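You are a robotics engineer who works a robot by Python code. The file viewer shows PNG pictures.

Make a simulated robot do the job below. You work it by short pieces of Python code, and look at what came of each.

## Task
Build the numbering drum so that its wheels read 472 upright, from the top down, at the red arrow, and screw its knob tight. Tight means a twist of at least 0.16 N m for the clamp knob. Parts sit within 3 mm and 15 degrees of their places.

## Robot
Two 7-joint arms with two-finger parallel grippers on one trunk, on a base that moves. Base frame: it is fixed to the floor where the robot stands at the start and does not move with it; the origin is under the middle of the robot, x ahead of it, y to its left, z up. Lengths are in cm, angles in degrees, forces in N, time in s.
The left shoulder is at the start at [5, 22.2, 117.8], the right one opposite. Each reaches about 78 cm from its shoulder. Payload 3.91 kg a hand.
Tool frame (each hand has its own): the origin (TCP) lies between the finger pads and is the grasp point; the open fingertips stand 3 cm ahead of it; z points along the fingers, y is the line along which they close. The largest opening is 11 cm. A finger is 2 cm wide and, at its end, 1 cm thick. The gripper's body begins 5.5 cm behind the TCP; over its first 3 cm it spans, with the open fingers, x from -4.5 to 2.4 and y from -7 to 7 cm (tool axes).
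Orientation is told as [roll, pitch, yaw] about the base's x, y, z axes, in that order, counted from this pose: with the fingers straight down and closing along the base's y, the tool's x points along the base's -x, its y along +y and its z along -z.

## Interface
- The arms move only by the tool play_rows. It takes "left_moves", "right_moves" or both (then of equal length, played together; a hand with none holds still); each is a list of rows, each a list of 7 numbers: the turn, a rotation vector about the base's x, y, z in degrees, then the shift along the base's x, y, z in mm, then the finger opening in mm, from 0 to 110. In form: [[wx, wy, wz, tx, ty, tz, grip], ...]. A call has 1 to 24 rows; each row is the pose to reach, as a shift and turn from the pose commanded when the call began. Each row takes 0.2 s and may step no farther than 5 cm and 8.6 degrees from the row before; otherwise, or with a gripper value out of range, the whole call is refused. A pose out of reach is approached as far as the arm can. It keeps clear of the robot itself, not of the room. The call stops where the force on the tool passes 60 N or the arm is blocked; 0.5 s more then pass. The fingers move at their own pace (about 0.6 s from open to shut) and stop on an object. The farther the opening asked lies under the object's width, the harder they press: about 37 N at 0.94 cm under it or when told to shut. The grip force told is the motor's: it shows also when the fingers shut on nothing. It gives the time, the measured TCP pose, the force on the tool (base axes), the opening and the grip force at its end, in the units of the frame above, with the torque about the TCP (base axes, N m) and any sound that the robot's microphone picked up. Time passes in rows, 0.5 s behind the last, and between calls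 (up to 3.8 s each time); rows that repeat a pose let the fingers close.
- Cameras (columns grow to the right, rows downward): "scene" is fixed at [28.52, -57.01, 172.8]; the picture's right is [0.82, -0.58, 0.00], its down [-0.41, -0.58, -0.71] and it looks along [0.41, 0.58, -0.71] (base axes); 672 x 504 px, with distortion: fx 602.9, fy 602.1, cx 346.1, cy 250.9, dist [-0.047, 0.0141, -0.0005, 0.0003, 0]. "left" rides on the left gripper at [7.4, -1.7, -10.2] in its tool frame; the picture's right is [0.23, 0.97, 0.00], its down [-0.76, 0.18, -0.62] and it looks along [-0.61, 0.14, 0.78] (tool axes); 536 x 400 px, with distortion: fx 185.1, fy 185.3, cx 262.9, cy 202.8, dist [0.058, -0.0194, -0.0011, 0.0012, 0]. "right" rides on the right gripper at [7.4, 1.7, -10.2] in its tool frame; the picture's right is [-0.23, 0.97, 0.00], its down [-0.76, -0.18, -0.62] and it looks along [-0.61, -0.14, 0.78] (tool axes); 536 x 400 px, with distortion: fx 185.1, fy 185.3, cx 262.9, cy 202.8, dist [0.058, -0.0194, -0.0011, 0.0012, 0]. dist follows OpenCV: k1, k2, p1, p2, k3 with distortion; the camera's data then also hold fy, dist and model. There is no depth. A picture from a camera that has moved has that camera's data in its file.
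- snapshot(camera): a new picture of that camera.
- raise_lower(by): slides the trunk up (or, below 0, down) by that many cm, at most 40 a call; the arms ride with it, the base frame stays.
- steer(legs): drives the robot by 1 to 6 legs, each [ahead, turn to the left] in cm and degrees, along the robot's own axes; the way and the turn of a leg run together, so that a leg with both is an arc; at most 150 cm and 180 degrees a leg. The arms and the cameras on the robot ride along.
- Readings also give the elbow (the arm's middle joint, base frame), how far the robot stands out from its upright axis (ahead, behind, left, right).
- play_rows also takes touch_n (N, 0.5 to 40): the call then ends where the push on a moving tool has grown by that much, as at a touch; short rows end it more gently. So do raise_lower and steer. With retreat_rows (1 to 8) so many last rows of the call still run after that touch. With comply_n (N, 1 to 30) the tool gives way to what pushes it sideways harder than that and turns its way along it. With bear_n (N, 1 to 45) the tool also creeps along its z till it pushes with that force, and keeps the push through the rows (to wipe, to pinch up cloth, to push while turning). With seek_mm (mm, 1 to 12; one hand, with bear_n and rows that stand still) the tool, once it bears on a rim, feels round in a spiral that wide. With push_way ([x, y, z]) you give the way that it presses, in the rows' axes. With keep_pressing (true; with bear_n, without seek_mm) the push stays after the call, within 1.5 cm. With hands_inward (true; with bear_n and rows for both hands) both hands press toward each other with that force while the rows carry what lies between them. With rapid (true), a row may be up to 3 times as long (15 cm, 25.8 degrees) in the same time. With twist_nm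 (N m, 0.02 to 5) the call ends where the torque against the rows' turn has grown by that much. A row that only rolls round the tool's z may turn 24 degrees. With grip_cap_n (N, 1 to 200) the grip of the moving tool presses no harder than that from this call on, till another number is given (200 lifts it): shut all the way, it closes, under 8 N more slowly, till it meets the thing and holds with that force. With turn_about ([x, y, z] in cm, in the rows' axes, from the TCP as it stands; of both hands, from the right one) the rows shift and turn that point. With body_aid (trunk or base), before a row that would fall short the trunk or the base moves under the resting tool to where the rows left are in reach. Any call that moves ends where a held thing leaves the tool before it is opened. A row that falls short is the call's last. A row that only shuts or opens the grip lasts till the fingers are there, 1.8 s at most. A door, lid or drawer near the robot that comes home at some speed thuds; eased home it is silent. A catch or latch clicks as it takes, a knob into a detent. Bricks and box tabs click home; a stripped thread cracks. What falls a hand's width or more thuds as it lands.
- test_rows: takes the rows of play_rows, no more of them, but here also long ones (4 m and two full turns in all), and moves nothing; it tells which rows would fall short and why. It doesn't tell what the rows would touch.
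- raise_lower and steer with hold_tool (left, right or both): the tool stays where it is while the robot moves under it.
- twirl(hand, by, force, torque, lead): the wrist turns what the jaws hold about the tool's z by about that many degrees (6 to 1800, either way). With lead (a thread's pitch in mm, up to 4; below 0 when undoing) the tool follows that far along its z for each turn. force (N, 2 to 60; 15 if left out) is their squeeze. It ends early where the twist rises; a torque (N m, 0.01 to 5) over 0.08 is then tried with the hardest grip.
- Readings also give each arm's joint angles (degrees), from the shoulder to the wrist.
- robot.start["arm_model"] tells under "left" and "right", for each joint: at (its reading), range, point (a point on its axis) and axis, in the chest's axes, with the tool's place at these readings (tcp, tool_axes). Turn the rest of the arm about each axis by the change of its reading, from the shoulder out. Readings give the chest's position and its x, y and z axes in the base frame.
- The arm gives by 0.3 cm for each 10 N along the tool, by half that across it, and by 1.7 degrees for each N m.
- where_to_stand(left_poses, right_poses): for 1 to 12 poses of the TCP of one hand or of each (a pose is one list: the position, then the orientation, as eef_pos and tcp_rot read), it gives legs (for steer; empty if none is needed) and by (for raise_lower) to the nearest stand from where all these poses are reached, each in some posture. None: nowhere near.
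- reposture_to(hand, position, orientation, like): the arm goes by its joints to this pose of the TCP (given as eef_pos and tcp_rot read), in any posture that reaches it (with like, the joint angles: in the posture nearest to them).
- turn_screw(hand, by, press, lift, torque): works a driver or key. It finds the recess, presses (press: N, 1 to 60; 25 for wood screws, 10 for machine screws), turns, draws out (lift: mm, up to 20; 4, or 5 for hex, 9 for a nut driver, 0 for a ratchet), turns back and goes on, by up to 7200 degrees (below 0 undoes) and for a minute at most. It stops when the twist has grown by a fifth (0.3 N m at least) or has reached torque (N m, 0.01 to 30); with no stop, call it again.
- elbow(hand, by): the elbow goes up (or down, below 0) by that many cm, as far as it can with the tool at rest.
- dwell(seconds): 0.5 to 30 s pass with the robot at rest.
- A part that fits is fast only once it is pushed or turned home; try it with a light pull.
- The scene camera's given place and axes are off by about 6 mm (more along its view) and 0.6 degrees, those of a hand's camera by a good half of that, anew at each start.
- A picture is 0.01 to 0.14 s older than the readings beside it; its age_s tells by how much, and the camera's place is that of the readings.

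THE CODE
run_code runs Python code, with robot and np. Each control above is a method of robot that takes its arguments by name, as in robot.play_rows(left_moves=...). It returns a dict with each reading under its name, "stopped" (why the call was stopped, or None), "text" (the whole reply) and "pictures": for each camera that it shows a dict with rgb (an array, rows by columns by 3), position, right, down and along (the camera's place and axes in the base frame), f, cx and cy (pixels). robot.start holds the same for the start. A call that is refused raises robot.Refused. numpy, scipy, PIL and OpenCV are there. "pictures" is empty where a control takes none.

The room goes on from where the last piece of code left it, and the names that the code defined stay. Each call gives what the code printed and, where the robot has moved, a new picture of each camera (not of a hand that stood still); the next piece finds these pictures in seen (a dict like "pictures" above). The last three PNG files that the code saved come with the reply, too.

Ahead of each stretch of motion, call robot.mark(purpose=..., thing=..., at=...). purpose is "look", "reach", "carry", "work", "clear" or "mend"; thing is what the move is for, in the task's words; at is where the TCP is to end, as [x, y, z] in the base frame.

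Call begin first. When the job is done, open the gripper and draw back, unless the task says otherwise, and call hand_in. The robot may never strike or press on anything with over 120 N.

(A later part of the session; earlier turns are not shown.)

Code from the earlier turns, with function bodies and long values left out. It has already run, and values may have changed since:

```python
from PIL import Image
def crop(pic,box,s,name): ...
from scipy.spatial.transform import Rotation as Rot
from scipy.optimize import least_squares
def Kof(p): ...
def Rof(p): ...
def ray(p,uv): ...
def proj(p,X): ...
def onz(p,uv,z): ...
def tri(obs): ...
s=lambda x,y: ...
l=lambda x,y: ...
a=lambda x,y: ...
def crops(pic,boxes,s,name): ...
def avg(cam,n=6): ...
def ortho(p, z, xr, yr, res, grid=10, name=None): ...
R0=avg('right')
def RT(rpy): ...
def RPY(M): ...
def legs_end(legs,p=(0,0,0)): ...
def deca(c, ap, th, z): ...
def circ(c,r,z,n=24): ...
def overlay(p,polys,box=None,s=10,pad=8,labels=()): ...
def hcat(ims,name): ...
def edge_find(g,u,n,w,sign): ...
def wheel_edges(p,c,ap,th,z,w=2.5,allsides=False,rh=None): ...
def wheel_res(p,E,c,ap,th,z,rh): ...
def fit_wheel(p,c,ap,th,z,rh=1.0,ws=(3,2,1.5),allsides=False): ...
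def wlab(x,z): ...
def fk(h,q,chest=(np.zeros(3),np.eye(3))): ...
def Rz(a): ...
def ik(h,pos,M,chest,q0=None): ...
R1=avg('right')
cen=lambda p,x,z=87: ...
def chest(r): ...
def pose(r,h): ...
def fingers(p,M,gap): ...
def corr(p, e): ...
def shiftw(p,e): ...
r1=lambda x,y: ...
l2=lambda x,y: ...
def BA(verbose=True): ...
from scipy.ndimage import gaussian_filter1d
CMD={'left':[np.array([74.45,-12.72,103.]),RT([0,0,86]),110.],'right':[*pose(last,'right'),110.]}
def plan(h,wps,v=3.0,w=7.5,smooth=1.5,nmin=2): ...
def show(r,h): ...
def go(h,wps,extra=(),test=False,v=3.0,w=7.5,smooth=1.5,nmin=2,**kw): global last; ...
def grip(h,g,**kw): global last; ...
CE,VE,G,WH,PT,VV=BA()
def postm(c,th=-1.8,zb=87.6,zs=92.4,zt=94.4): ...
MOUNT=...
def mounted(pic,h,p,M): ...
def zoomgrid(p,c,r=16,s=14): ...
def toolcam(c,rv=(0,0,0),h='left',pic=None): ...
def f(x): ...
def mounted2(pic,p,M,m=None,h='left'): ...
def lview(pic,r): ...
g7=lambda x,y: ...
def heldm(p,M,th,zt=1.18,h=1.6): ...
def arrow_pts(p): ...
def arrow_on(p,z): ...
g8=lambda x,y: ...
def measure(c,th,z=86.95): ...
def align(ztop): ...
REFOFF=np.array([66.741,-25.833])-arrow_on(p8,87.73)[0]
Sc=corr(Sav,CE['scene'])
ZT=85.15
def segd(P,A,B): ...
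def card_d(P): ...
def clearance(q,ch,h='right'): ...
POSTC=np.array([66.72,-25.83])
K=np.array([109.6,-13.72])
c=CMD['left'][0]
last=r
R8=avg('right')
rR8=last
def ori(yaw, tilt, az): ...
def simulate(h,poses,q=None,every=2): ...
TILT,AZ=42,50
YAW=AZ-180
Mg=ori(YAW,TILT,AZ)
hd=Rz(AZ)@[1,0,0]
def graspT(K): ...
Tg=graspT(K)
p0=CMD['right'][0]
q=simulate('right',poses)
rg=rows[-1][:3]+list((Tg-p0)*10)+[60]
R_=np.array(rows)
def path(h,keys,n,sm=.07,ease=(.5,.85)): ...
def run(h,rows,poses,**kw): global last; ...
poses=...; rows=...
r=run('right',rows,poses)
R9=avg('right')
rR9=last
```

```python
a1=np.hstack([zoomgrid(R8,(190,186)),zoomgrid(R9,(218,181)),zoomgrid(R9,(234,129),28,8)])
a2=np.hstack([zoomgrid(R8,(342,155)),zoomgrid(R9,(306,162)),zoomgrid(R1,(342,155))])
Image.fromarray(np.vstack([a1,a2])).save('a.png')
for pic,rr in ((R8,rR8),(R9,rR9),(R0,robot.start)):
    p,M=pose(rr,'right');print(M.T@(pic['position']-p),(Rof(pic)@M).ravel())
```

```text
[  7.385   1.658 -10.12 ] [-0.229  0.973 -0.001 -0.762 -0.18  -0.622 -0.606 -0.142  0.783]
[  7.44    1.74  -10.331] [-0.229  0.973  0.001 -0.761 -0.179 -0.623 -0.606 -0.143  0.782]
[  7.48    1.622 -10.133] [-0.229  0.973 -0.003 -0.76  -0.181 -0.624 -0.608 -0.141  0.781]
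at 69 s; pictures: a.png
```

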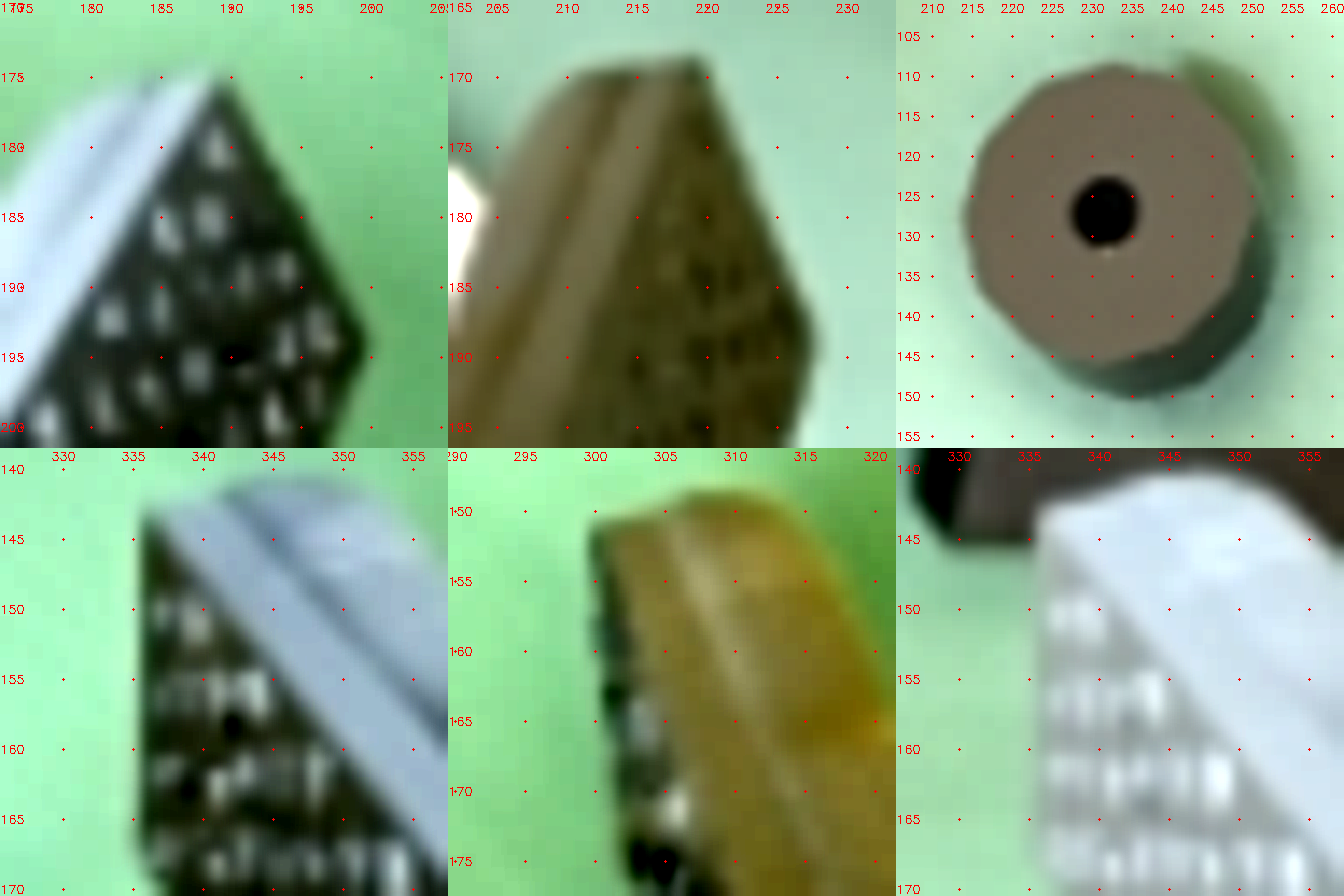

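```python
MOUNT['right']=(np.array([7.4,1.7,-10.2]),np.array([[-.229,.973,0],[-.761,-.180,-.623],[-.606,-.142,.782]]))
obsR=[(10.96,-1,1,(189.6,174.4)),(10.96,-1,-1,(200.2,194.2)),(6.02,-1,1,(219.8,168.2)),(6.02,-1,-1,(228.4,188.4)),(10.96,1,1,(335.4,142.7)),(6.02,1,1,(299.2,150.7)),(10.96,1,-1,(335.1,167))]
def f(x):
    q=toolcam(x[:3],x[3:6],'right');res=[(proj(q,[sx*.975,sg*(g/2+.123),3])-uv)/.3 for g,sg,sx,uv in obsR]
    # the stack's top as seen from the last stand, and the arrow from the one before
    v=mounted2(R8,*pose(rR8,'right'),x,'right');res.append((proj(v,[*POSTC,93.0])-uW)/.8)
    return np.r_[np.concatenate(res),x[3:6]/.25]
v=corr(R8,CE['right']);x,E,e=fit_wheel(v,POSTC,2.6,106.4,93,0,ws=(3,2,1.5),allsides=True);print(x,e);uW=proj(v,[x[0],x[1],93])
rr=least_squares(f,[7.4,1.7,-10,0,0,0]);MR=rr.x;print(MR,rr.fun.round(1))
def rview(pic,r): return mounted2(pic,*pose(r,'right'),MR,'right')
print(fit_wheel(rview(R8,rR8),POSTC,2.6,106.4,93,0,ws=(3,2,1.5),allsides=True)[0])
v=rview(R9,rR9)
print(tri([(v,(231.6,127.3)),(Sc,(537+338/16-.5,245+295/16-.5))]))
def ngon(c,ap,th,z,n=12):
    a=np.radians(th+180/n+360/n*np.arange(n));Rr=ap/np.cos(np.pi/n)
    return np.c_[c[0]+Rr*np.cos(a),c[1]+Rr*np.sin(a),np.full(n,z)]
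def knob_pts(v,c,z,r=1.65,w=3):
    g=v['rgb'].astype(float)[...,1];out=[]
    for a_ in np.radians(np.arange(0,360,3)):
        nr=np.array([np.cos(a_),np.sin(a_),0]);X=np.r_[c[:2],z]+r*nr
        if nr@(v['position']-X)>0: continue
        u=proj(v,X);n=proj(v,X+.01*nr)-u;n/=np.linalg.norm(n);q,d,ok=edge_find(g,u,n,w,1)
        if ok and d>4: out.append(q)
    return onz(v,np.array(out),z)[:,:2]
def fit_ngon(X,c,n):
    best=None
    for th in np.arange(0,360/n,5):
        def f(x):
            a=np.radians(x[3]+360/n*np.arange(n));return ((X-x[:2])@np.array([np.cos(a),np.sin(a)])).max(1)-x[2]
        r=least_squares(f,[c[0],c[1],1.6,th],loss='soft_l1',f_scale=.02)
        if best is None or r.cost<best.cost: best=r
    return best.x,best.cost
Kh=onz(v,(231.6,127.3),86.75);print(Kh)
X=knob_pts(v,Kh,86.75)
for n in (8,10,12,14,16): print(n,fit_ngon(X,Kh,n))
xk,_=fit_ngon(X,Kh,12)
print('foot corner',onz(v,(203,180),85.35))
hcat([overlay(v,[ngon(xk,xk[2],xk[3],86.75),ngon(xk,xk[2],xk[3],85.15),circ(xk,.4,86.75)],s=800)],'a.png')
```

```text
[ 66.753 -25.883   2.633 106.312   0.   ] 0.014826729069456146
[  6.937   1.743 -10.021  -0.026   0.062  -0.113] [ 0.9  0.4  1.4 -0.7 -1.8  0.3 -1.7  0.7 -0.5 -0.4  2.4 -0.2 -0.9  0.
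  0.4 -0.3 -0.1  0.2 -0.5]
[ 66.78  -25.862   2.641 106.635   0.   ]
(array([109.128, -13.975,  87.243]), [array([-0.052, -0.054]), array([0.016, 0.028])])
[109.2   -13.706  86.75 ]
8 (array([109.216, -13.675,   1.711,   0.075]), np.float64(0.022680917212465658))
10 (array([109.219, -13.671,   1.722,   5.013]), np.float64(0.013305612491163368))
12 (array([109.214, -13.691,   1.744,  -7.182]), np.float64(0.0020318785560179712))
14 (array([109.217, -13.69 ,   1.75 ,  14.543]), np.float64(0.007293203567955148))
16 (array([109.215, -13.686,   1.748,   5.145]), np.float64(0.0059055878618391065))
foot corner [103.286 -14.051  85.35 ]
at 69 s; pictures: a.png
```

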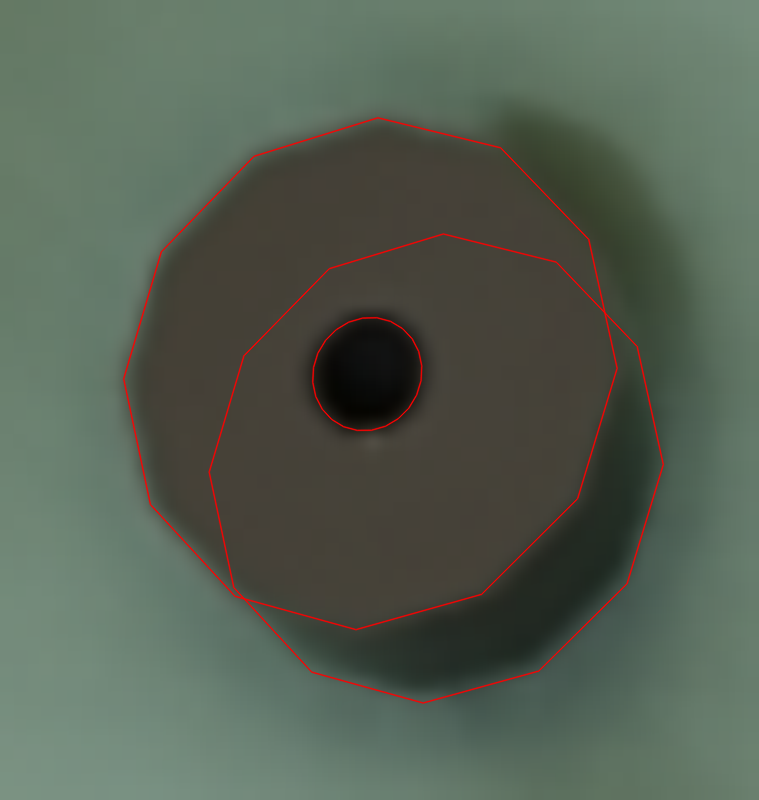

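```python
AZ=52.8;YAW=AZ-180;Mg=ori(YAW,TILT,AZ);hd=Rz(AZ)@[1,0,0];K=np.array([109.2,-13.75]);Tg=graspT(K);print(Tg)
go('right',[(Tg-hd*2.5+[0,0,2.4],Mg,54),(Tg,Mg,54)],test=True)
r=go('right',[(Tg-hd*2.5+[0,0,2.4],Mg,54),(Tg-hd*.3+[0,0,.7],Mg,54)],v=2,smooth=.8)
R10=avg('right');rR10=last;v=rview(R10,rR10)
X=knob_pts(v,K,86.7,1.72,6);xk,e=fit_ngon(X,K,12);X=knob_pts(v,xk,86.7,xk[2]+.02,2);xk,e=fit_ngon(X,xk,12);print(xk,e,len(X))
hcat([overlay(v,[ngon(xk,xk[2],xk[3],86.7),circ(xk,.4,86.7)]+fingers(*pose(last,'right'),5.6),s=900,pad=20)],'a.png')
print(graspT(xk[:2])-pose(last,'right')[0])
```

```text
[108.41  -14.791  88.299]
TEST 5 every row is in reach
{'stopped': None, 'clock': 70.2, 'right_eef_pos': [108.13, -15.0, 88.99], 'right_tcp_rot': [0.1, 41.8, -127.3], 'right_wrist_force': [-0.3, -0.6, -0.6], 'right_moment': [0.01, -0.03, 0.01], 'right_finger_gap': 5.31, 'right_finger_force': 0.0, 'right_joint angles': [72.0, 41.5, -84.3, 37.7, -80.5, 35.0, -18.7], 'right_elbow': [78.11, -42.21, 110.53], "right joints allow a turn about the tool's z of": [200.0, -150.0], 'chest position': [30.09, -33.78, 117.52]}
   {"right joints allow a turn about the tool's z of": [200.0, -150.0]}
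[109.314 -13.68    1.781  22.315] 0.02541992212732741 63
[ 0.393  0.279 -0.691]
at 70 s; pictures: scene, right, a.png
```

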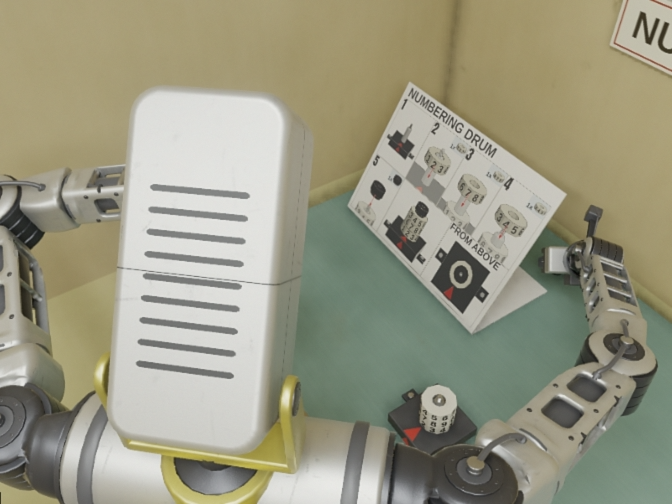

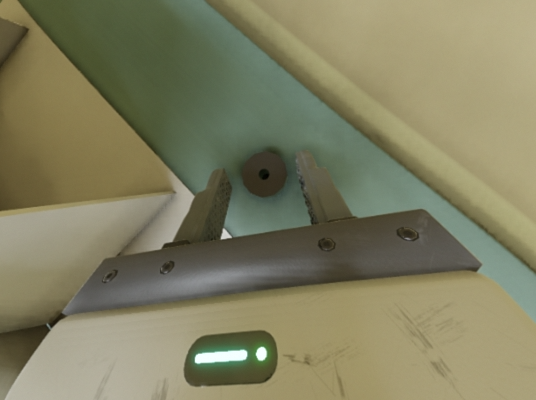

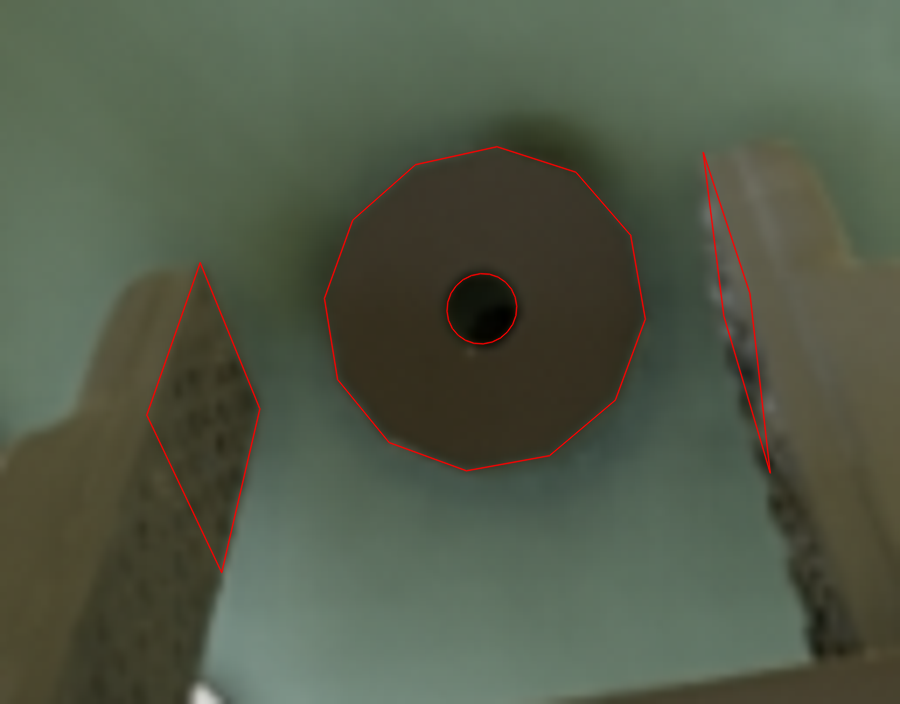

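```python
t=CMD['right'][0]+[.33,.27,-.8]
r=go('right',[(t,Mg,46)],touch_n=3,nmin=3)
if not last['stopped']:
    grip('right',15)
R11=avg('right');rR11=last
hcat([overlay(R11,[],box=(200,120,330,240),s=7)],'a.png')
```

```text
{'stopped': None, 'clock': 71.6, 'right_eef_pos': [108.35, -14.68, 87.93], 'right_tcp_rot': [0.1, 41.8, -127.3], 'right_wrist_force': [-0.6, 1.0, 0.1], 'right_moment': [-0.01, -0.02, 0.01], 'right_finger_gap': 4.48, 'right_finger_force': 0.1, 'right_joint angles': [70.8, 38.2, -82.1, 31.4, -78.0, 35.2, -24.0], 'right_elbow': [78.01, -40.58, 109.81], "right joints allow a turn about the tool's z of": [200.0, -150.0], 'chest position': [30.1, -33.76, 117.52]}
   {"right joints allow a turn about the tool's z of": [200.0, -150.0]}
{'stopped': None, 'clock': 72.2, 'right_eef_pos': [108.35, -14.69, 87.94], 'right_tcp_rot': [0.1, 41.8, -127.3], 'right_wrist_force': [-0.2, 0.0, -0.6], 'right_mean force': [0.39, -0.18, 0.03], 'right_moment': [-0.01, 0.03, -0.04], 'right_finger_gap': 3.37, 'right_finger_force': 37.4, 'right_joint angles': [70.8, 38.2, -82.2, 31.5, -78.0, 35.2, -24.0], 'right_elbow': [78.01, -40.58, 109.81], "right joints allow a turn about the tool's z of": [200.0, -150.0], 'chest position': [30.1, -33.76, 117.52]}
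   {'left_mean force': [-0.16, 0.12, 0.2], 'right_mean force': [0.39, -0.18, 0.03], "right joints allow a turn about the tool's z of": [200.0, -150.0]}
at 72 s; pictures: scene, right, a.png
```

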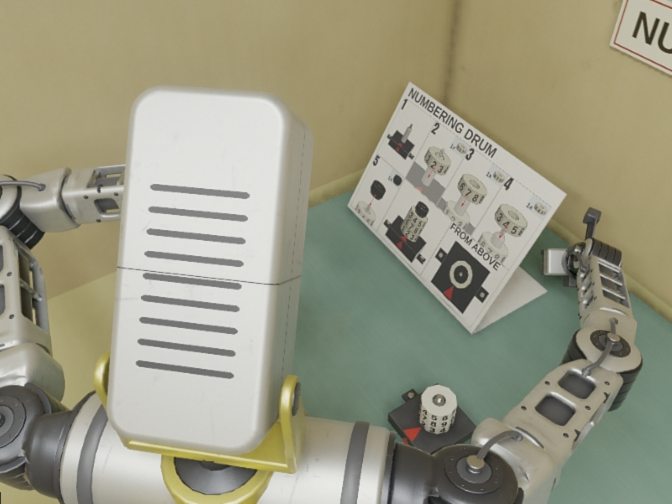

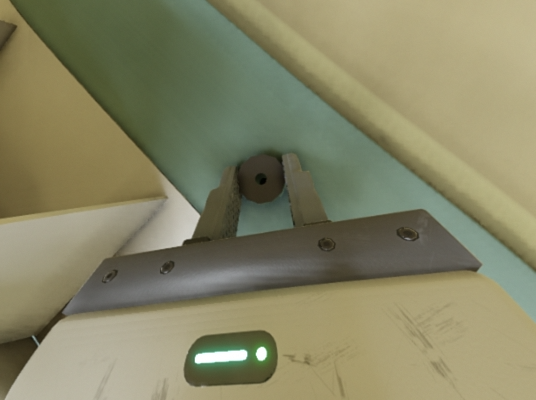

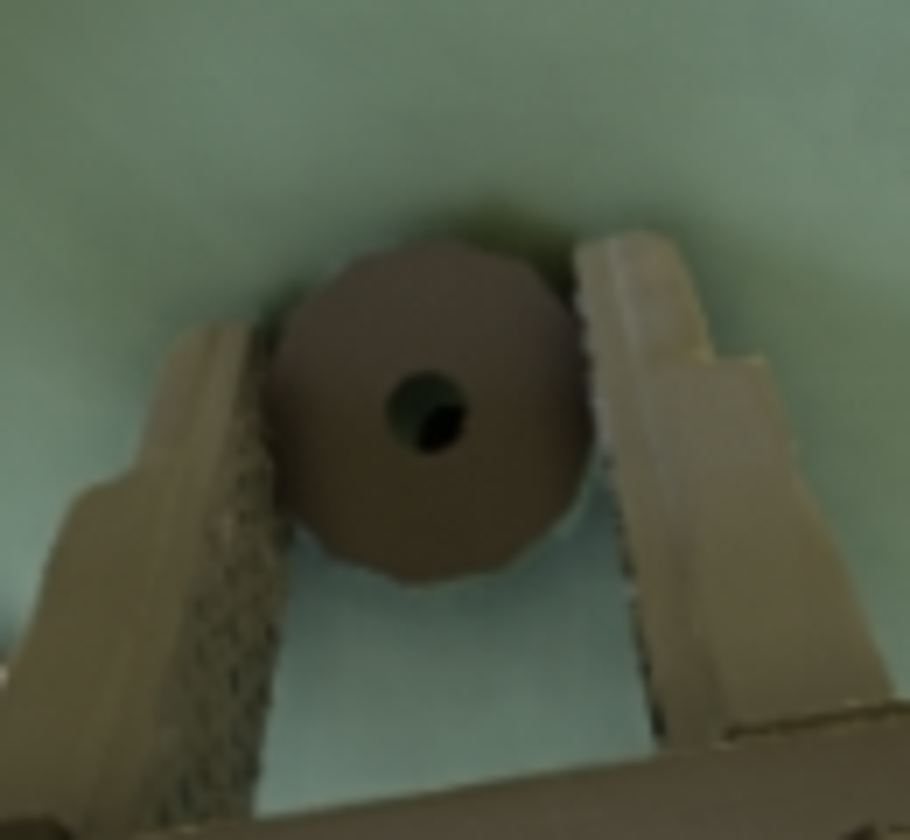

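```python
pg=pose(last,'right')[0];KOFF=np.array([109.26,-13.7])-pg[:2];print(KOFF)
K2=np.array([95.,-32.]);Ts=np.r_[K2-KOFF,88.6]
c=CMD['right'][0]
wps=[(c+[-.8,-2.2,3.2],Mg,15),([105,-26,92.5],Mg,15),([Ts[0]+1.5,Ts[1]+.5,92],Mg,15),(Ts,Mg,15)]
rows,end=plan('right',wps,v=2.4)
ps=[(c+np.array(r_[3:6])/10,Mg) for r_ in rows]
q=simulate('right',ps)
Mv=ori(YAW,0,AZ)
q=simulate('right',[(np.r_[K2,88.3],Mv),(np.r_[80,-29,99],Mv),(np.r_[POSTC,99],Mv),(np.r_[POSTC,96],Mv)],q,1)
rv=np.degrees(Rot.from_matrix(Mv@Mg.T).as_rotvec())
ex=[[*rv,*((np.array(P_)-c)*10),15] for P_ in (np.r_[K2,88.3],np.r_[80,-29,99],np.r_[POSTC,99],np.r_[POSTC,96])]
for dy in (-90,90):
    rv2=np.degrees(Rot.from_matrix(ori(YAW+dy,0,0)@Mg.T).as_rotvec());ex.append([*rv2,*ex[3][3:]])
print(len(rows),robot.test_rows(right_moves=rows+np.array(ex).tolist())['text'])
```

```text
[0.91 0.99]
1 [108.  -16.4  90.4] [ 73.  46. -84.  44. -83.  36. -15.] 0.0 [ 79. -44. 111.] [4.6, 9.1, 5.9, 5.6, 6.3, 16.8, 113.5]
3 [106.7 -20.3  91.8] [ 73.  57. -85.  58. -87.  35.  -9.] 0.0 [ 79. -50. 112.] [4.2, 8.9, 9.1, 7.7, 7.7, 18.2, 112.2]
5 [105.3 -24.6  92.3] [ 71.  66. -85.  69. -88.  35.  -7.] 0.0 [ 78. -54. 113.] [6.9, 10.8, 13.3, 10.3, 8.2, 18.7, 110.8]
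7 [102.4 -27.8  92.4] [ 69.  75. -85.  81. -92.  33.  -1.] 0.0 [ 76. -59. 114.] [8.3, 12.3, 16.5, 11.9, 8.3, 18.7, 107.9]
9 [ 98.6 -30.4  92.2] [ 67.  83. -85.  93. -99.  30.   7.] 0.0 [ 74. -62. 115.] [10.5, 14.0, 19.6, 13.6, 8.1, 18.5, 104.1]
11 [ 95.3 -32.5  91. ] [  63.   89.  -87.  101. -106.   26.   15.] 0.0 [ 73. -65. 116.] [12.9, 16.0, 22.2, 15.6, 6.9, 17.4, 100.8]
13 [ 94.1 -33.   88.6] [  59.   89.  -87.  102. -113.   22.   21.] 0.0 [ 73. -65. 116.] [13.4, 16.6, 22.7, 16.1, 4.5, 15.0, 99.6]
0 [ 95.  -32.   88.3] [ 74.  66. -87.  76. -93.  77.   4.] 0.0 [ 78. -54. 114.] [8.6, 10.2, 10.6, 10.6, 8.6, 12.2, 104.0]
1 [ 80 -29  99] [ 88.  74. -87. 115. -90.  91.  35.] 0.0 [ 77. -58. 117.] [15.6, 10.4, 18.7, 14.4, 19.3, 22.8, 89.0]
2 [ 66.7 -25.8  99. ] [ 94.  62. -93. 135. -89.  89.  66.] 0.0 [ 79. -52. 118.] [21.6, 20.2, 27.9, 22.9, 19.3, 22.8, 75.7]
3 [ 66.7 -25.8  96. ] [ 91.  62. -98. 135. -94.  85.  66.] 0.0 [ 79. -52. 118.] [20.4, 18.7, 26.6, 21.6, 16.3, 19.8, 75.7]
14 every row is in reach
at 72 s; pictures: scene
```

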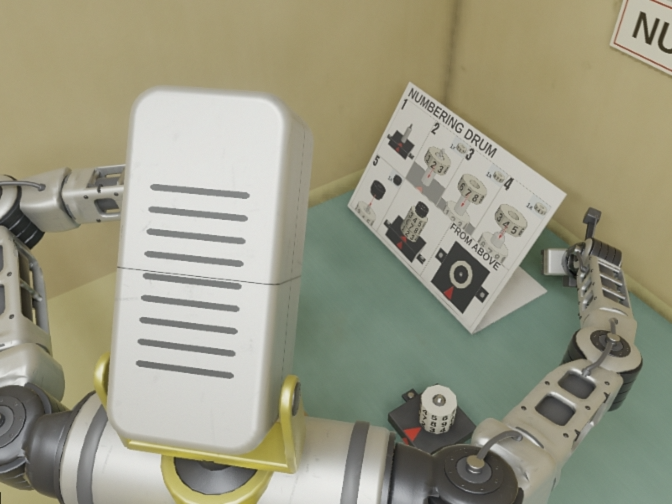

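```python
robot.mark(purpose='carry',thing='clamp knob, out from behind the card to regrip it upright',at=[float(Ts[0]),float(Ts[1]),88.0])
r=go('right',wps,v=2.4)
if r and not r['stopped']:
    r=go('right',[(Ts-[0,0,1.1],Mg,15)],v=.25,touch_n=2.5)
R12=avg('right');rR12=last
hcat([overlay(R11,[],box=(200,120,330,240),s=6),overlay(R12,[],box=(200,120,330,240),s=6)],'a.png')
```

```text
{'stopped': None, 'clock': 75.4, 'right_eef_pos': [94.22, -33.1, 88.54], 'right_tcp_rot': [0.0, 41.9, -127.1], 'right_wrist_force': [-0.4, 0.3, -0.4], 'right_moment': [0.04, 0.01, -0.04], 'right_finger_gap': 3.37, 'right_finger_force': 37.0, 'right_joint angles': [63.9, 88.6, -92.2, 102.3, -113.0, 21.8, 21.2], 'right_elbow': [72.73, -64.53, 116.32], "right joints allow a turn about the tool's z of": [150.0, -190.0], 'chest position': [30.11, -33.76, 117.52]}
   {"right joints allow a turn about the tool's z of": [150.0, -190.0]}
{'stopped': "stopped in row 5 (right hand): the force on the tool changed by as much as was asked; the commanded pose now lies on the row's line, as far along as the tool got", 'clock': 76.9, 'right_eef_pos': [94.08, -32.88, 87.98], 'right_tcp_rot': [0.0, 41.9, -127.3], 'right_wrist_force': [-0.3, 0.0, 0.2], 'right_moment': [0.02, 0.02, 0.04], 'right_finger_gap': 3.37, 'right_finger_force': 36.9, 'right_joint angles': [63.2, 87.9, -92.5, 101.8, -114.6, 21.0, 22.7], 'right_elbow': [72.66, -64.53, 116.16], "right joints allow a turn about the tool's z of": [150.0, -190.0], 'chest position': [30.09, -33.76, 117.52]}
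   {"right joints allow a turn about the tool's z of": [150.0, -190.0], 'stopped in row 5 (right hand)': "the force on the tool changed by as much as was asked; the commanded pose now lies on the row's line, as far along as the tool got"}
at 77 s; pictures: scene, right, a.png
```

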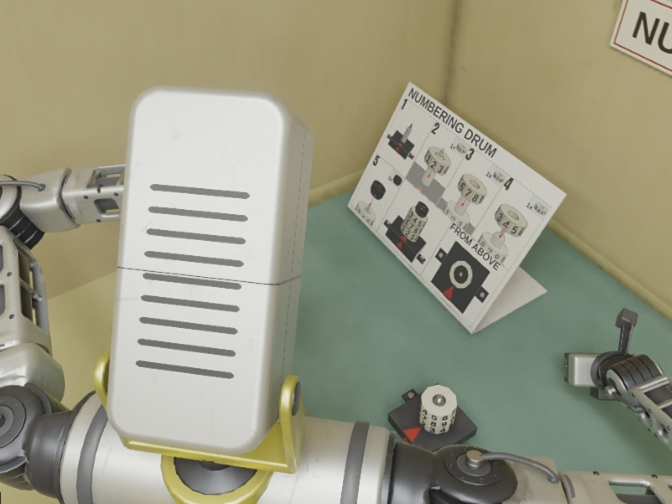

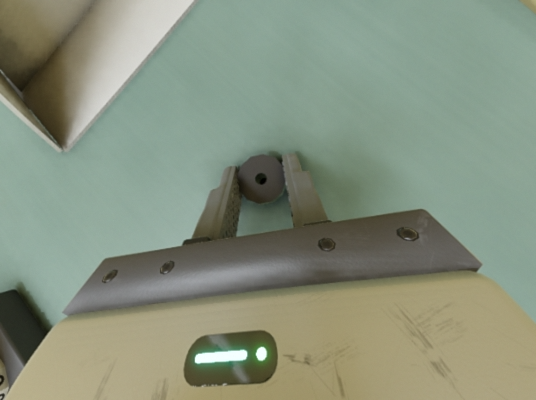

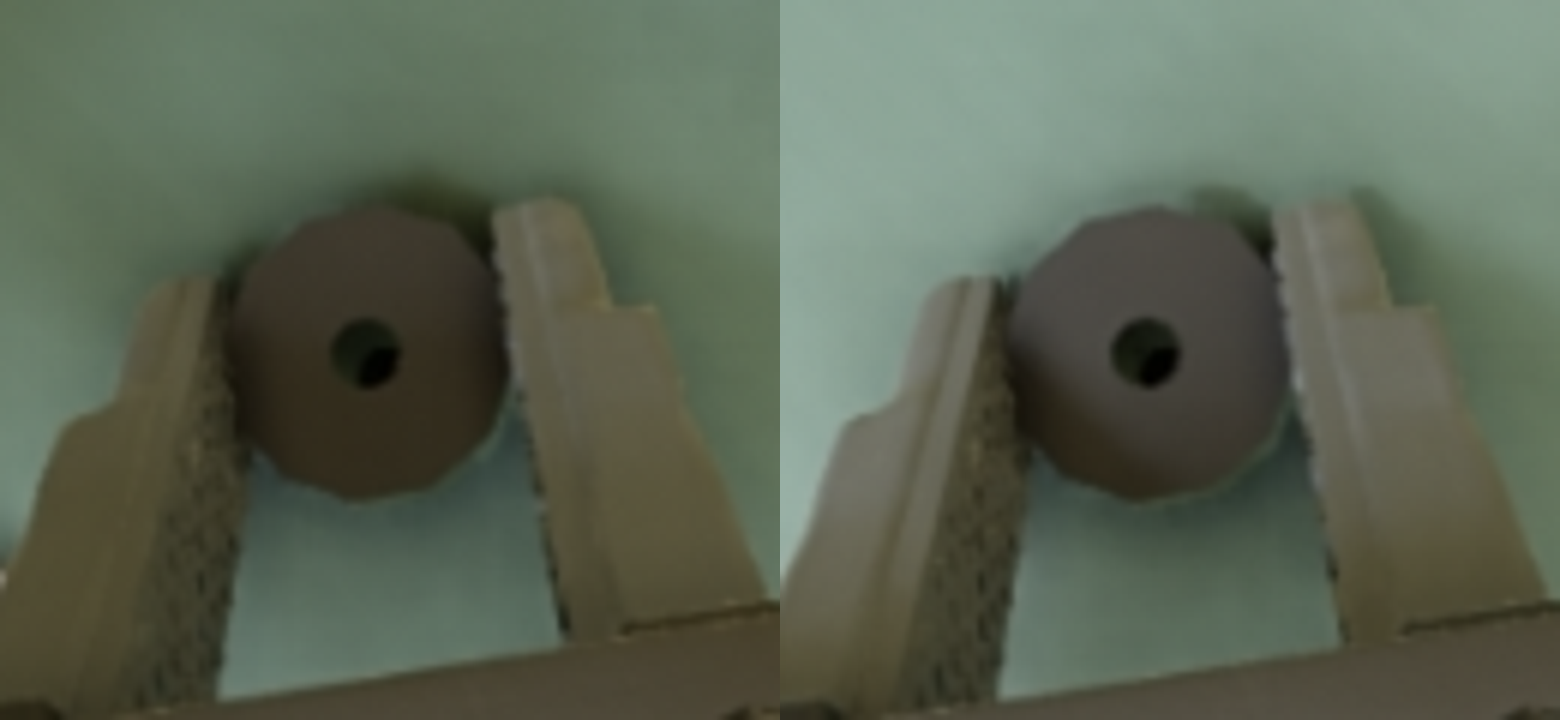

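```python
v=rview(R12,rR12);K2=pose(last,'right')[0][:2]+KOFF
uh=(200+(1146-780)/6-.5,120+353/6-.5)
for z in (86.6,86.8,87.0):
    Kh=onz(v,uh,z);X=knob_pts(v,Kh,z,1.75,2.5)
    keep=abs((X-Kh[:2])@(Rz(AZ+90)@[1,0,0])[:2])<1.35;print(z,Kh,fit_ngon(X[keep],Kh,12))
K2=onz(v,uh,86.8)[:2]
robot.mark(purpose='reach',thing='clamp knob (upright grip for screwing)',at=[float(K2[0]),float(K2[1]),88.2])
grip('right',50)
c=CMD['right'][0]
rows,poses=path('right',[(0,*c,YAW,TILT,AZ,50),(.35,*(c[:2]+(K2-c[:2])*.33),88.9,YAW,TILT*.65,AZ,50),(1,*K2,88.9,YAW,0,AZ,50)],8,.04)
r=run('right',rows,poses)
R13=avg('right');rR13=last;v=rview(R13,rR13)
hcat([overlay(v,[ngon(K2,1.72,AZ,86.8),ngon(K2,1.72,AZ,85.2),circ(K2,.4,86.8)],s=800,pad=15),zoomgrid(R13,proj(v,[*K2,86.8]),30,13)],'a.png')
```

```text
86.6 [ 94.816 -31.84   86.6  ] (array([ 94.816, -31.845,   1.789,  22.768]), np.float64(0.001830942491597591))
86.8 [ 94.812 -31.889  86.8  ] (array([ 94.814, -31.897,   1.763,  -7.148]), np.float64(0.0016015702240062206))
87.0 [ 94.808 -31.938  87.   ] (array([ 94.808, -31.943,   1.736,  22.771]), np.float64(0.001698620544978396))
{'stopped': None, 'clock': 77.4, 'right_eef_pos': [94.08, -32.88, 87.98], 'right_tcp_rot': [0.0, 41.9, -127.3], 'right_wrist_force': [-0.7, 0.6, 0.7], 'right_mean force': [0.31, -0.12, 0.04], 'right_moment': [0.0, 0.02, 0.02], 'right_finger_gap': 4.99, 'right_finger_force': 0.1, 'right_joint angles': [63.2, 87.8, -92.5, 101.8, -114.7, 21.0, 22.7], 'right_elbow': [72.66, -64.53, 116.16], "right joints allow a turn about the tool's z of": [150.0, -190.0], 'chest position': [30.1, -33.76, 117.52]}
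   {'left_mean force': [-0.17, -0.16, 0.2], 'right_mean force': [0.31, -0.12, 0.04], "right joints allow a turn about the tool's z of": [150.0, -190.0]}
{'stopped': None, 'clock': 79.6, 'right_eef_pos': [94.9, -32.12, 88.92], 'right_tcp_rot': [-0.1, 0.3, -127.2], 'right_wrist_force': [0.2, 0.7, -0.5], 'right_moment': [0.03, -0.03, -0.02], 'right_finger_gap': 4.99, 'right_finger_force': 0.0, 'right_joint angles': [74.5, 66.6, -86.7, 77.3, -93.7, 77.8, 4.1], 'right_elbow': [77.71, -54.7, 113.86], "right joints allow a turn about the tool's z of": [160.0, -170.0], 'chest position': [30.09, -33.77, 117.52]}
   {"right joints allow a turn about the tool's z of": [160.0, -170.0]}
at 80 s; pictures: scene, right, a.png
```

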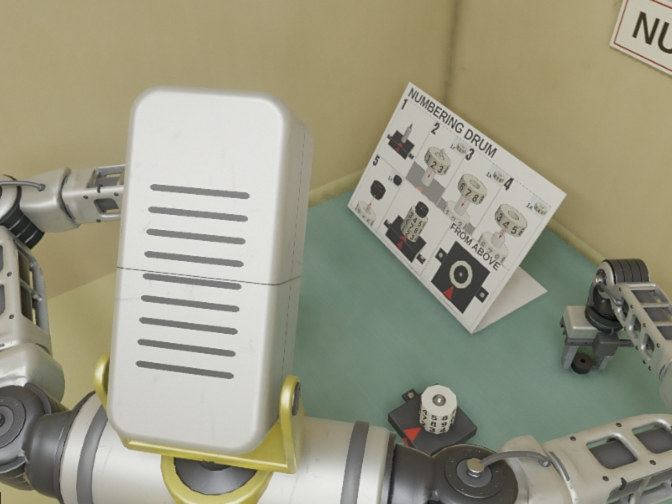

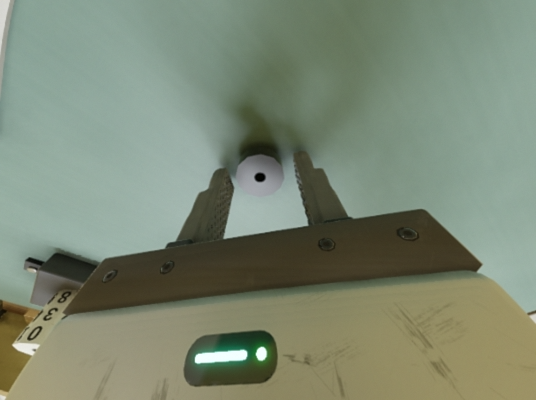

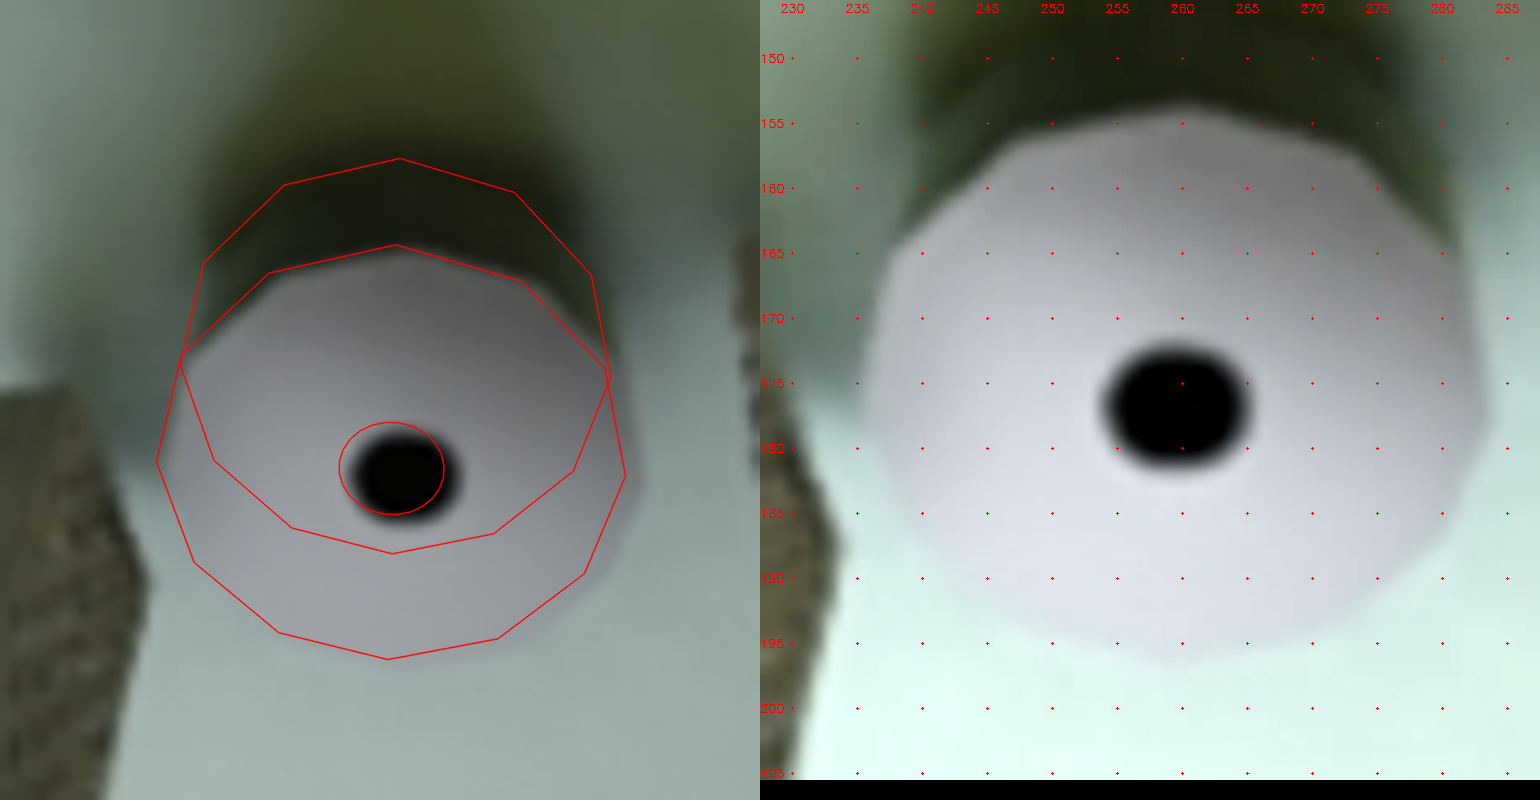

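```python
Xk,res=tri([(rview(R12,rR12),uh),(v,(259.6,176.9))]);print(Xk,res)
Kh=onz(v,(259.6,176.9),Xk[2]);p,M=pose(last,'right');print(Kh,Kh-p,M.T@(Kh-p))
d=Kh[:2]-p[:2]
if np.linalg.norm(d)<.5:
    t=np.r_[CMD['right'][0][:2]+d*.6,88.25]
    r=go('right',[(t,Mv,44)],touch_n=3,nmin=3)
    if not r['stopped']: grip('right',15)
R14=avg('right');rR14=last;v=rview(R14,rR14);p,M=pose(last,'right')
hcat([overlay(v,[ngon(p,1.72,AZ,Xk[2]),circ(p,.4,Xk[2])]+fingers(p,M,3.6),s=800,pad=10),zoomgrid(R14,proj(v,[*p[:2],Xk[2]]),30,13)],'a.png')
```

```text
[ 94.844 -31.949  86.927] [array([ 0.615, -0.09 ]), array([-0.586,  0.146])]
[ 94.882 -31.975  86.927] [-0.018  0.145 -1.993] [ 0.094 -0.099  1.994]
{'stopped': None, 'clock': 80.6, 'right_eef_pos': [94.73, -31.96, 88.28], 'right_tcp_rot': [-0.1, 0.4, -127.2], 'right_wrist_force': [0.0, 0.1, 0.3], 'right_moment': [0.01, 0.03, -0.02], 'right_finger_gap': 4.4, 'right_finger_force': 0.1, 'right_joint angles': [73.7, 66.3, -86.9, 77.3, -93.8, 76.8, 4.4], 'right_elbow': [77.7, -54.78, 113.54], "right joints allow a turn about the tool's z of": [160.0, -170.0], 'chest position': [30.1, -33.76, 117.52]}
   {"right joints allow a turn about the tool's z of": [160.0, -170.0]}
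{'stopped': None, 'clock': 81.1, 'right_eef_pos': [94.73, -31.96, 88.26], 'right_tcp_rot': [-0.1, 0.4, -127.2], 'right_wrist_force': [0.6, -1.2, 0.8], 'right_mean force': [-0.38, 0.04, 0.06], 'right_moment': [-0.01, 0.0, 0.01], 'right_finger_gap': 3.34, 'right_finger_force': 37.4, 'right_joint angles': [73.7, 66.3, -86.9, 77.3, -93.9, 76.8, 4.4], 'right_elbow': [77.7, -54.78, 113.54], "right joints allow a turn about the tool's z of": [160.0, -170.0], 'chest position': [30.1, -33.76, 117.52]}
   {'left_mean force': [0.25, -0.07, -0.01], 'right_mean force': [-0.38, 0.04, 0.06], "right joints allow a turn about the tool's z of": [160.0, -170.0]}
at 81 s; pictures: scene, right, a.png
```

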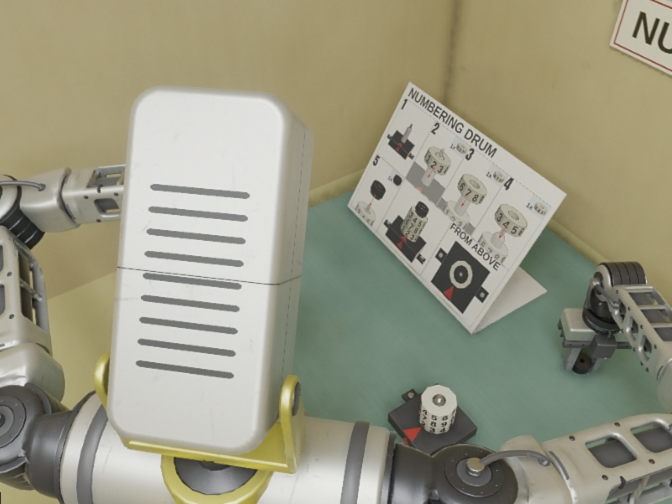

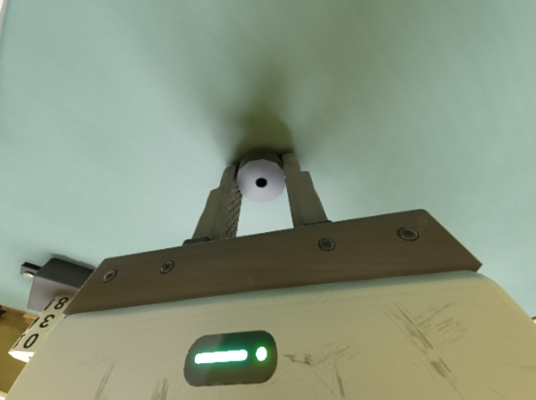

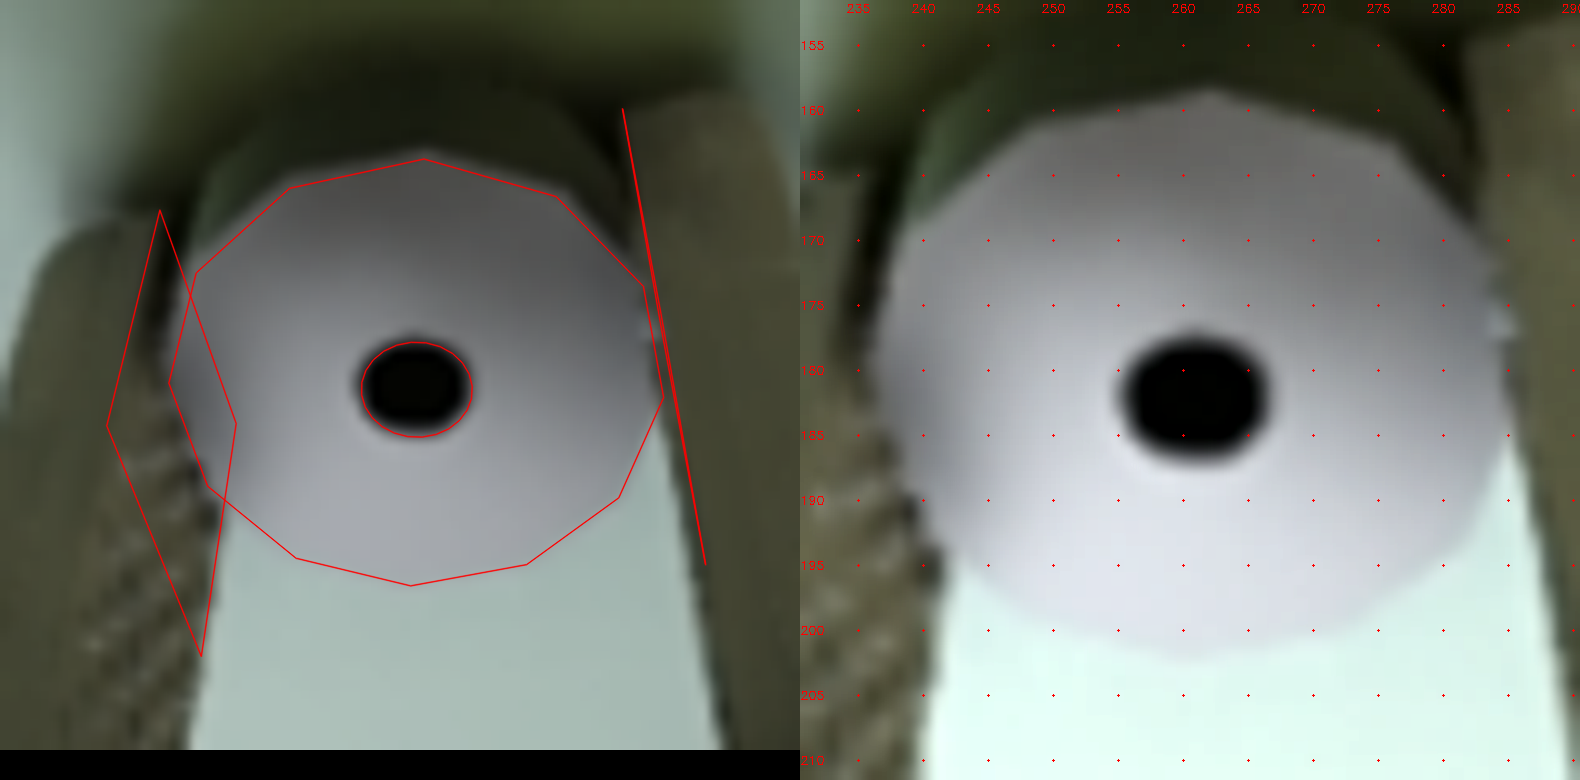

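```python
robot.mark(purpose='carry',thing='clamp knob onto the stud',at=[66.73,-25.83,97.3])
c=CMD['right'][0]
rows,poses=path('right',[(0,*c,YAW,0,0,15),(.16,c[0],c[1],93.5,YAW+8,0,0,15),(.72,74,-27.3,99.6,YAW+108,0,0,15),(1,*POSTC,98.4,20,0,0,15)],22,.04)
r=run('right',rows,poses)
R15=avg('right');rR15=last;v=rview(R15,rR15);p,M=pose(last,'right')
ar,area=arrow_on(v,87.73);print('post by arrow',ar+REFOFF,area)
hcat([overlay(v,[ngon(p,1.72,20,p[2]-1.35),circ(p,.4,p[2]-1.35),deca(POSTC,2.6,106.4,93.03)],box=(205,70,320,215),s=7),zoomgrid(R15,proj(v,[*p[:2],p[2]-1.35]),30,13)],'a.png')
```

```text
{'stopped': None, 'clock': 85.9, 'right_eef_pos': [66.7, -25.87, 98.53], 'right_tcp_rot': [0.0, 0.1, 20.1], 'right_wrist_force': [-1.4, -0.3, 0.1], 'right_moment': [0.0, -0.01, 0.0], 'right_finger_gap': 3.34, 'right_finger_force': 37.2, 'right_joint angles': [84.5, 62.2, -84.0, 134.8, -90.8, 92.7, -81.6], 'right_elbow': [78.66, -52.09, 116.37], "right joints allow a turn about the tool's z of": [250.0, -90.0], 'chest position': [30.09, -33.78, 117.53]}
   {"right joints allow a turn about the tool's z of": [250.0, -90.0]}
post by arrow [ 66.781 -25.817] 2.9376352857980237
at 86 s; pictures: scene, right, a.png
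```

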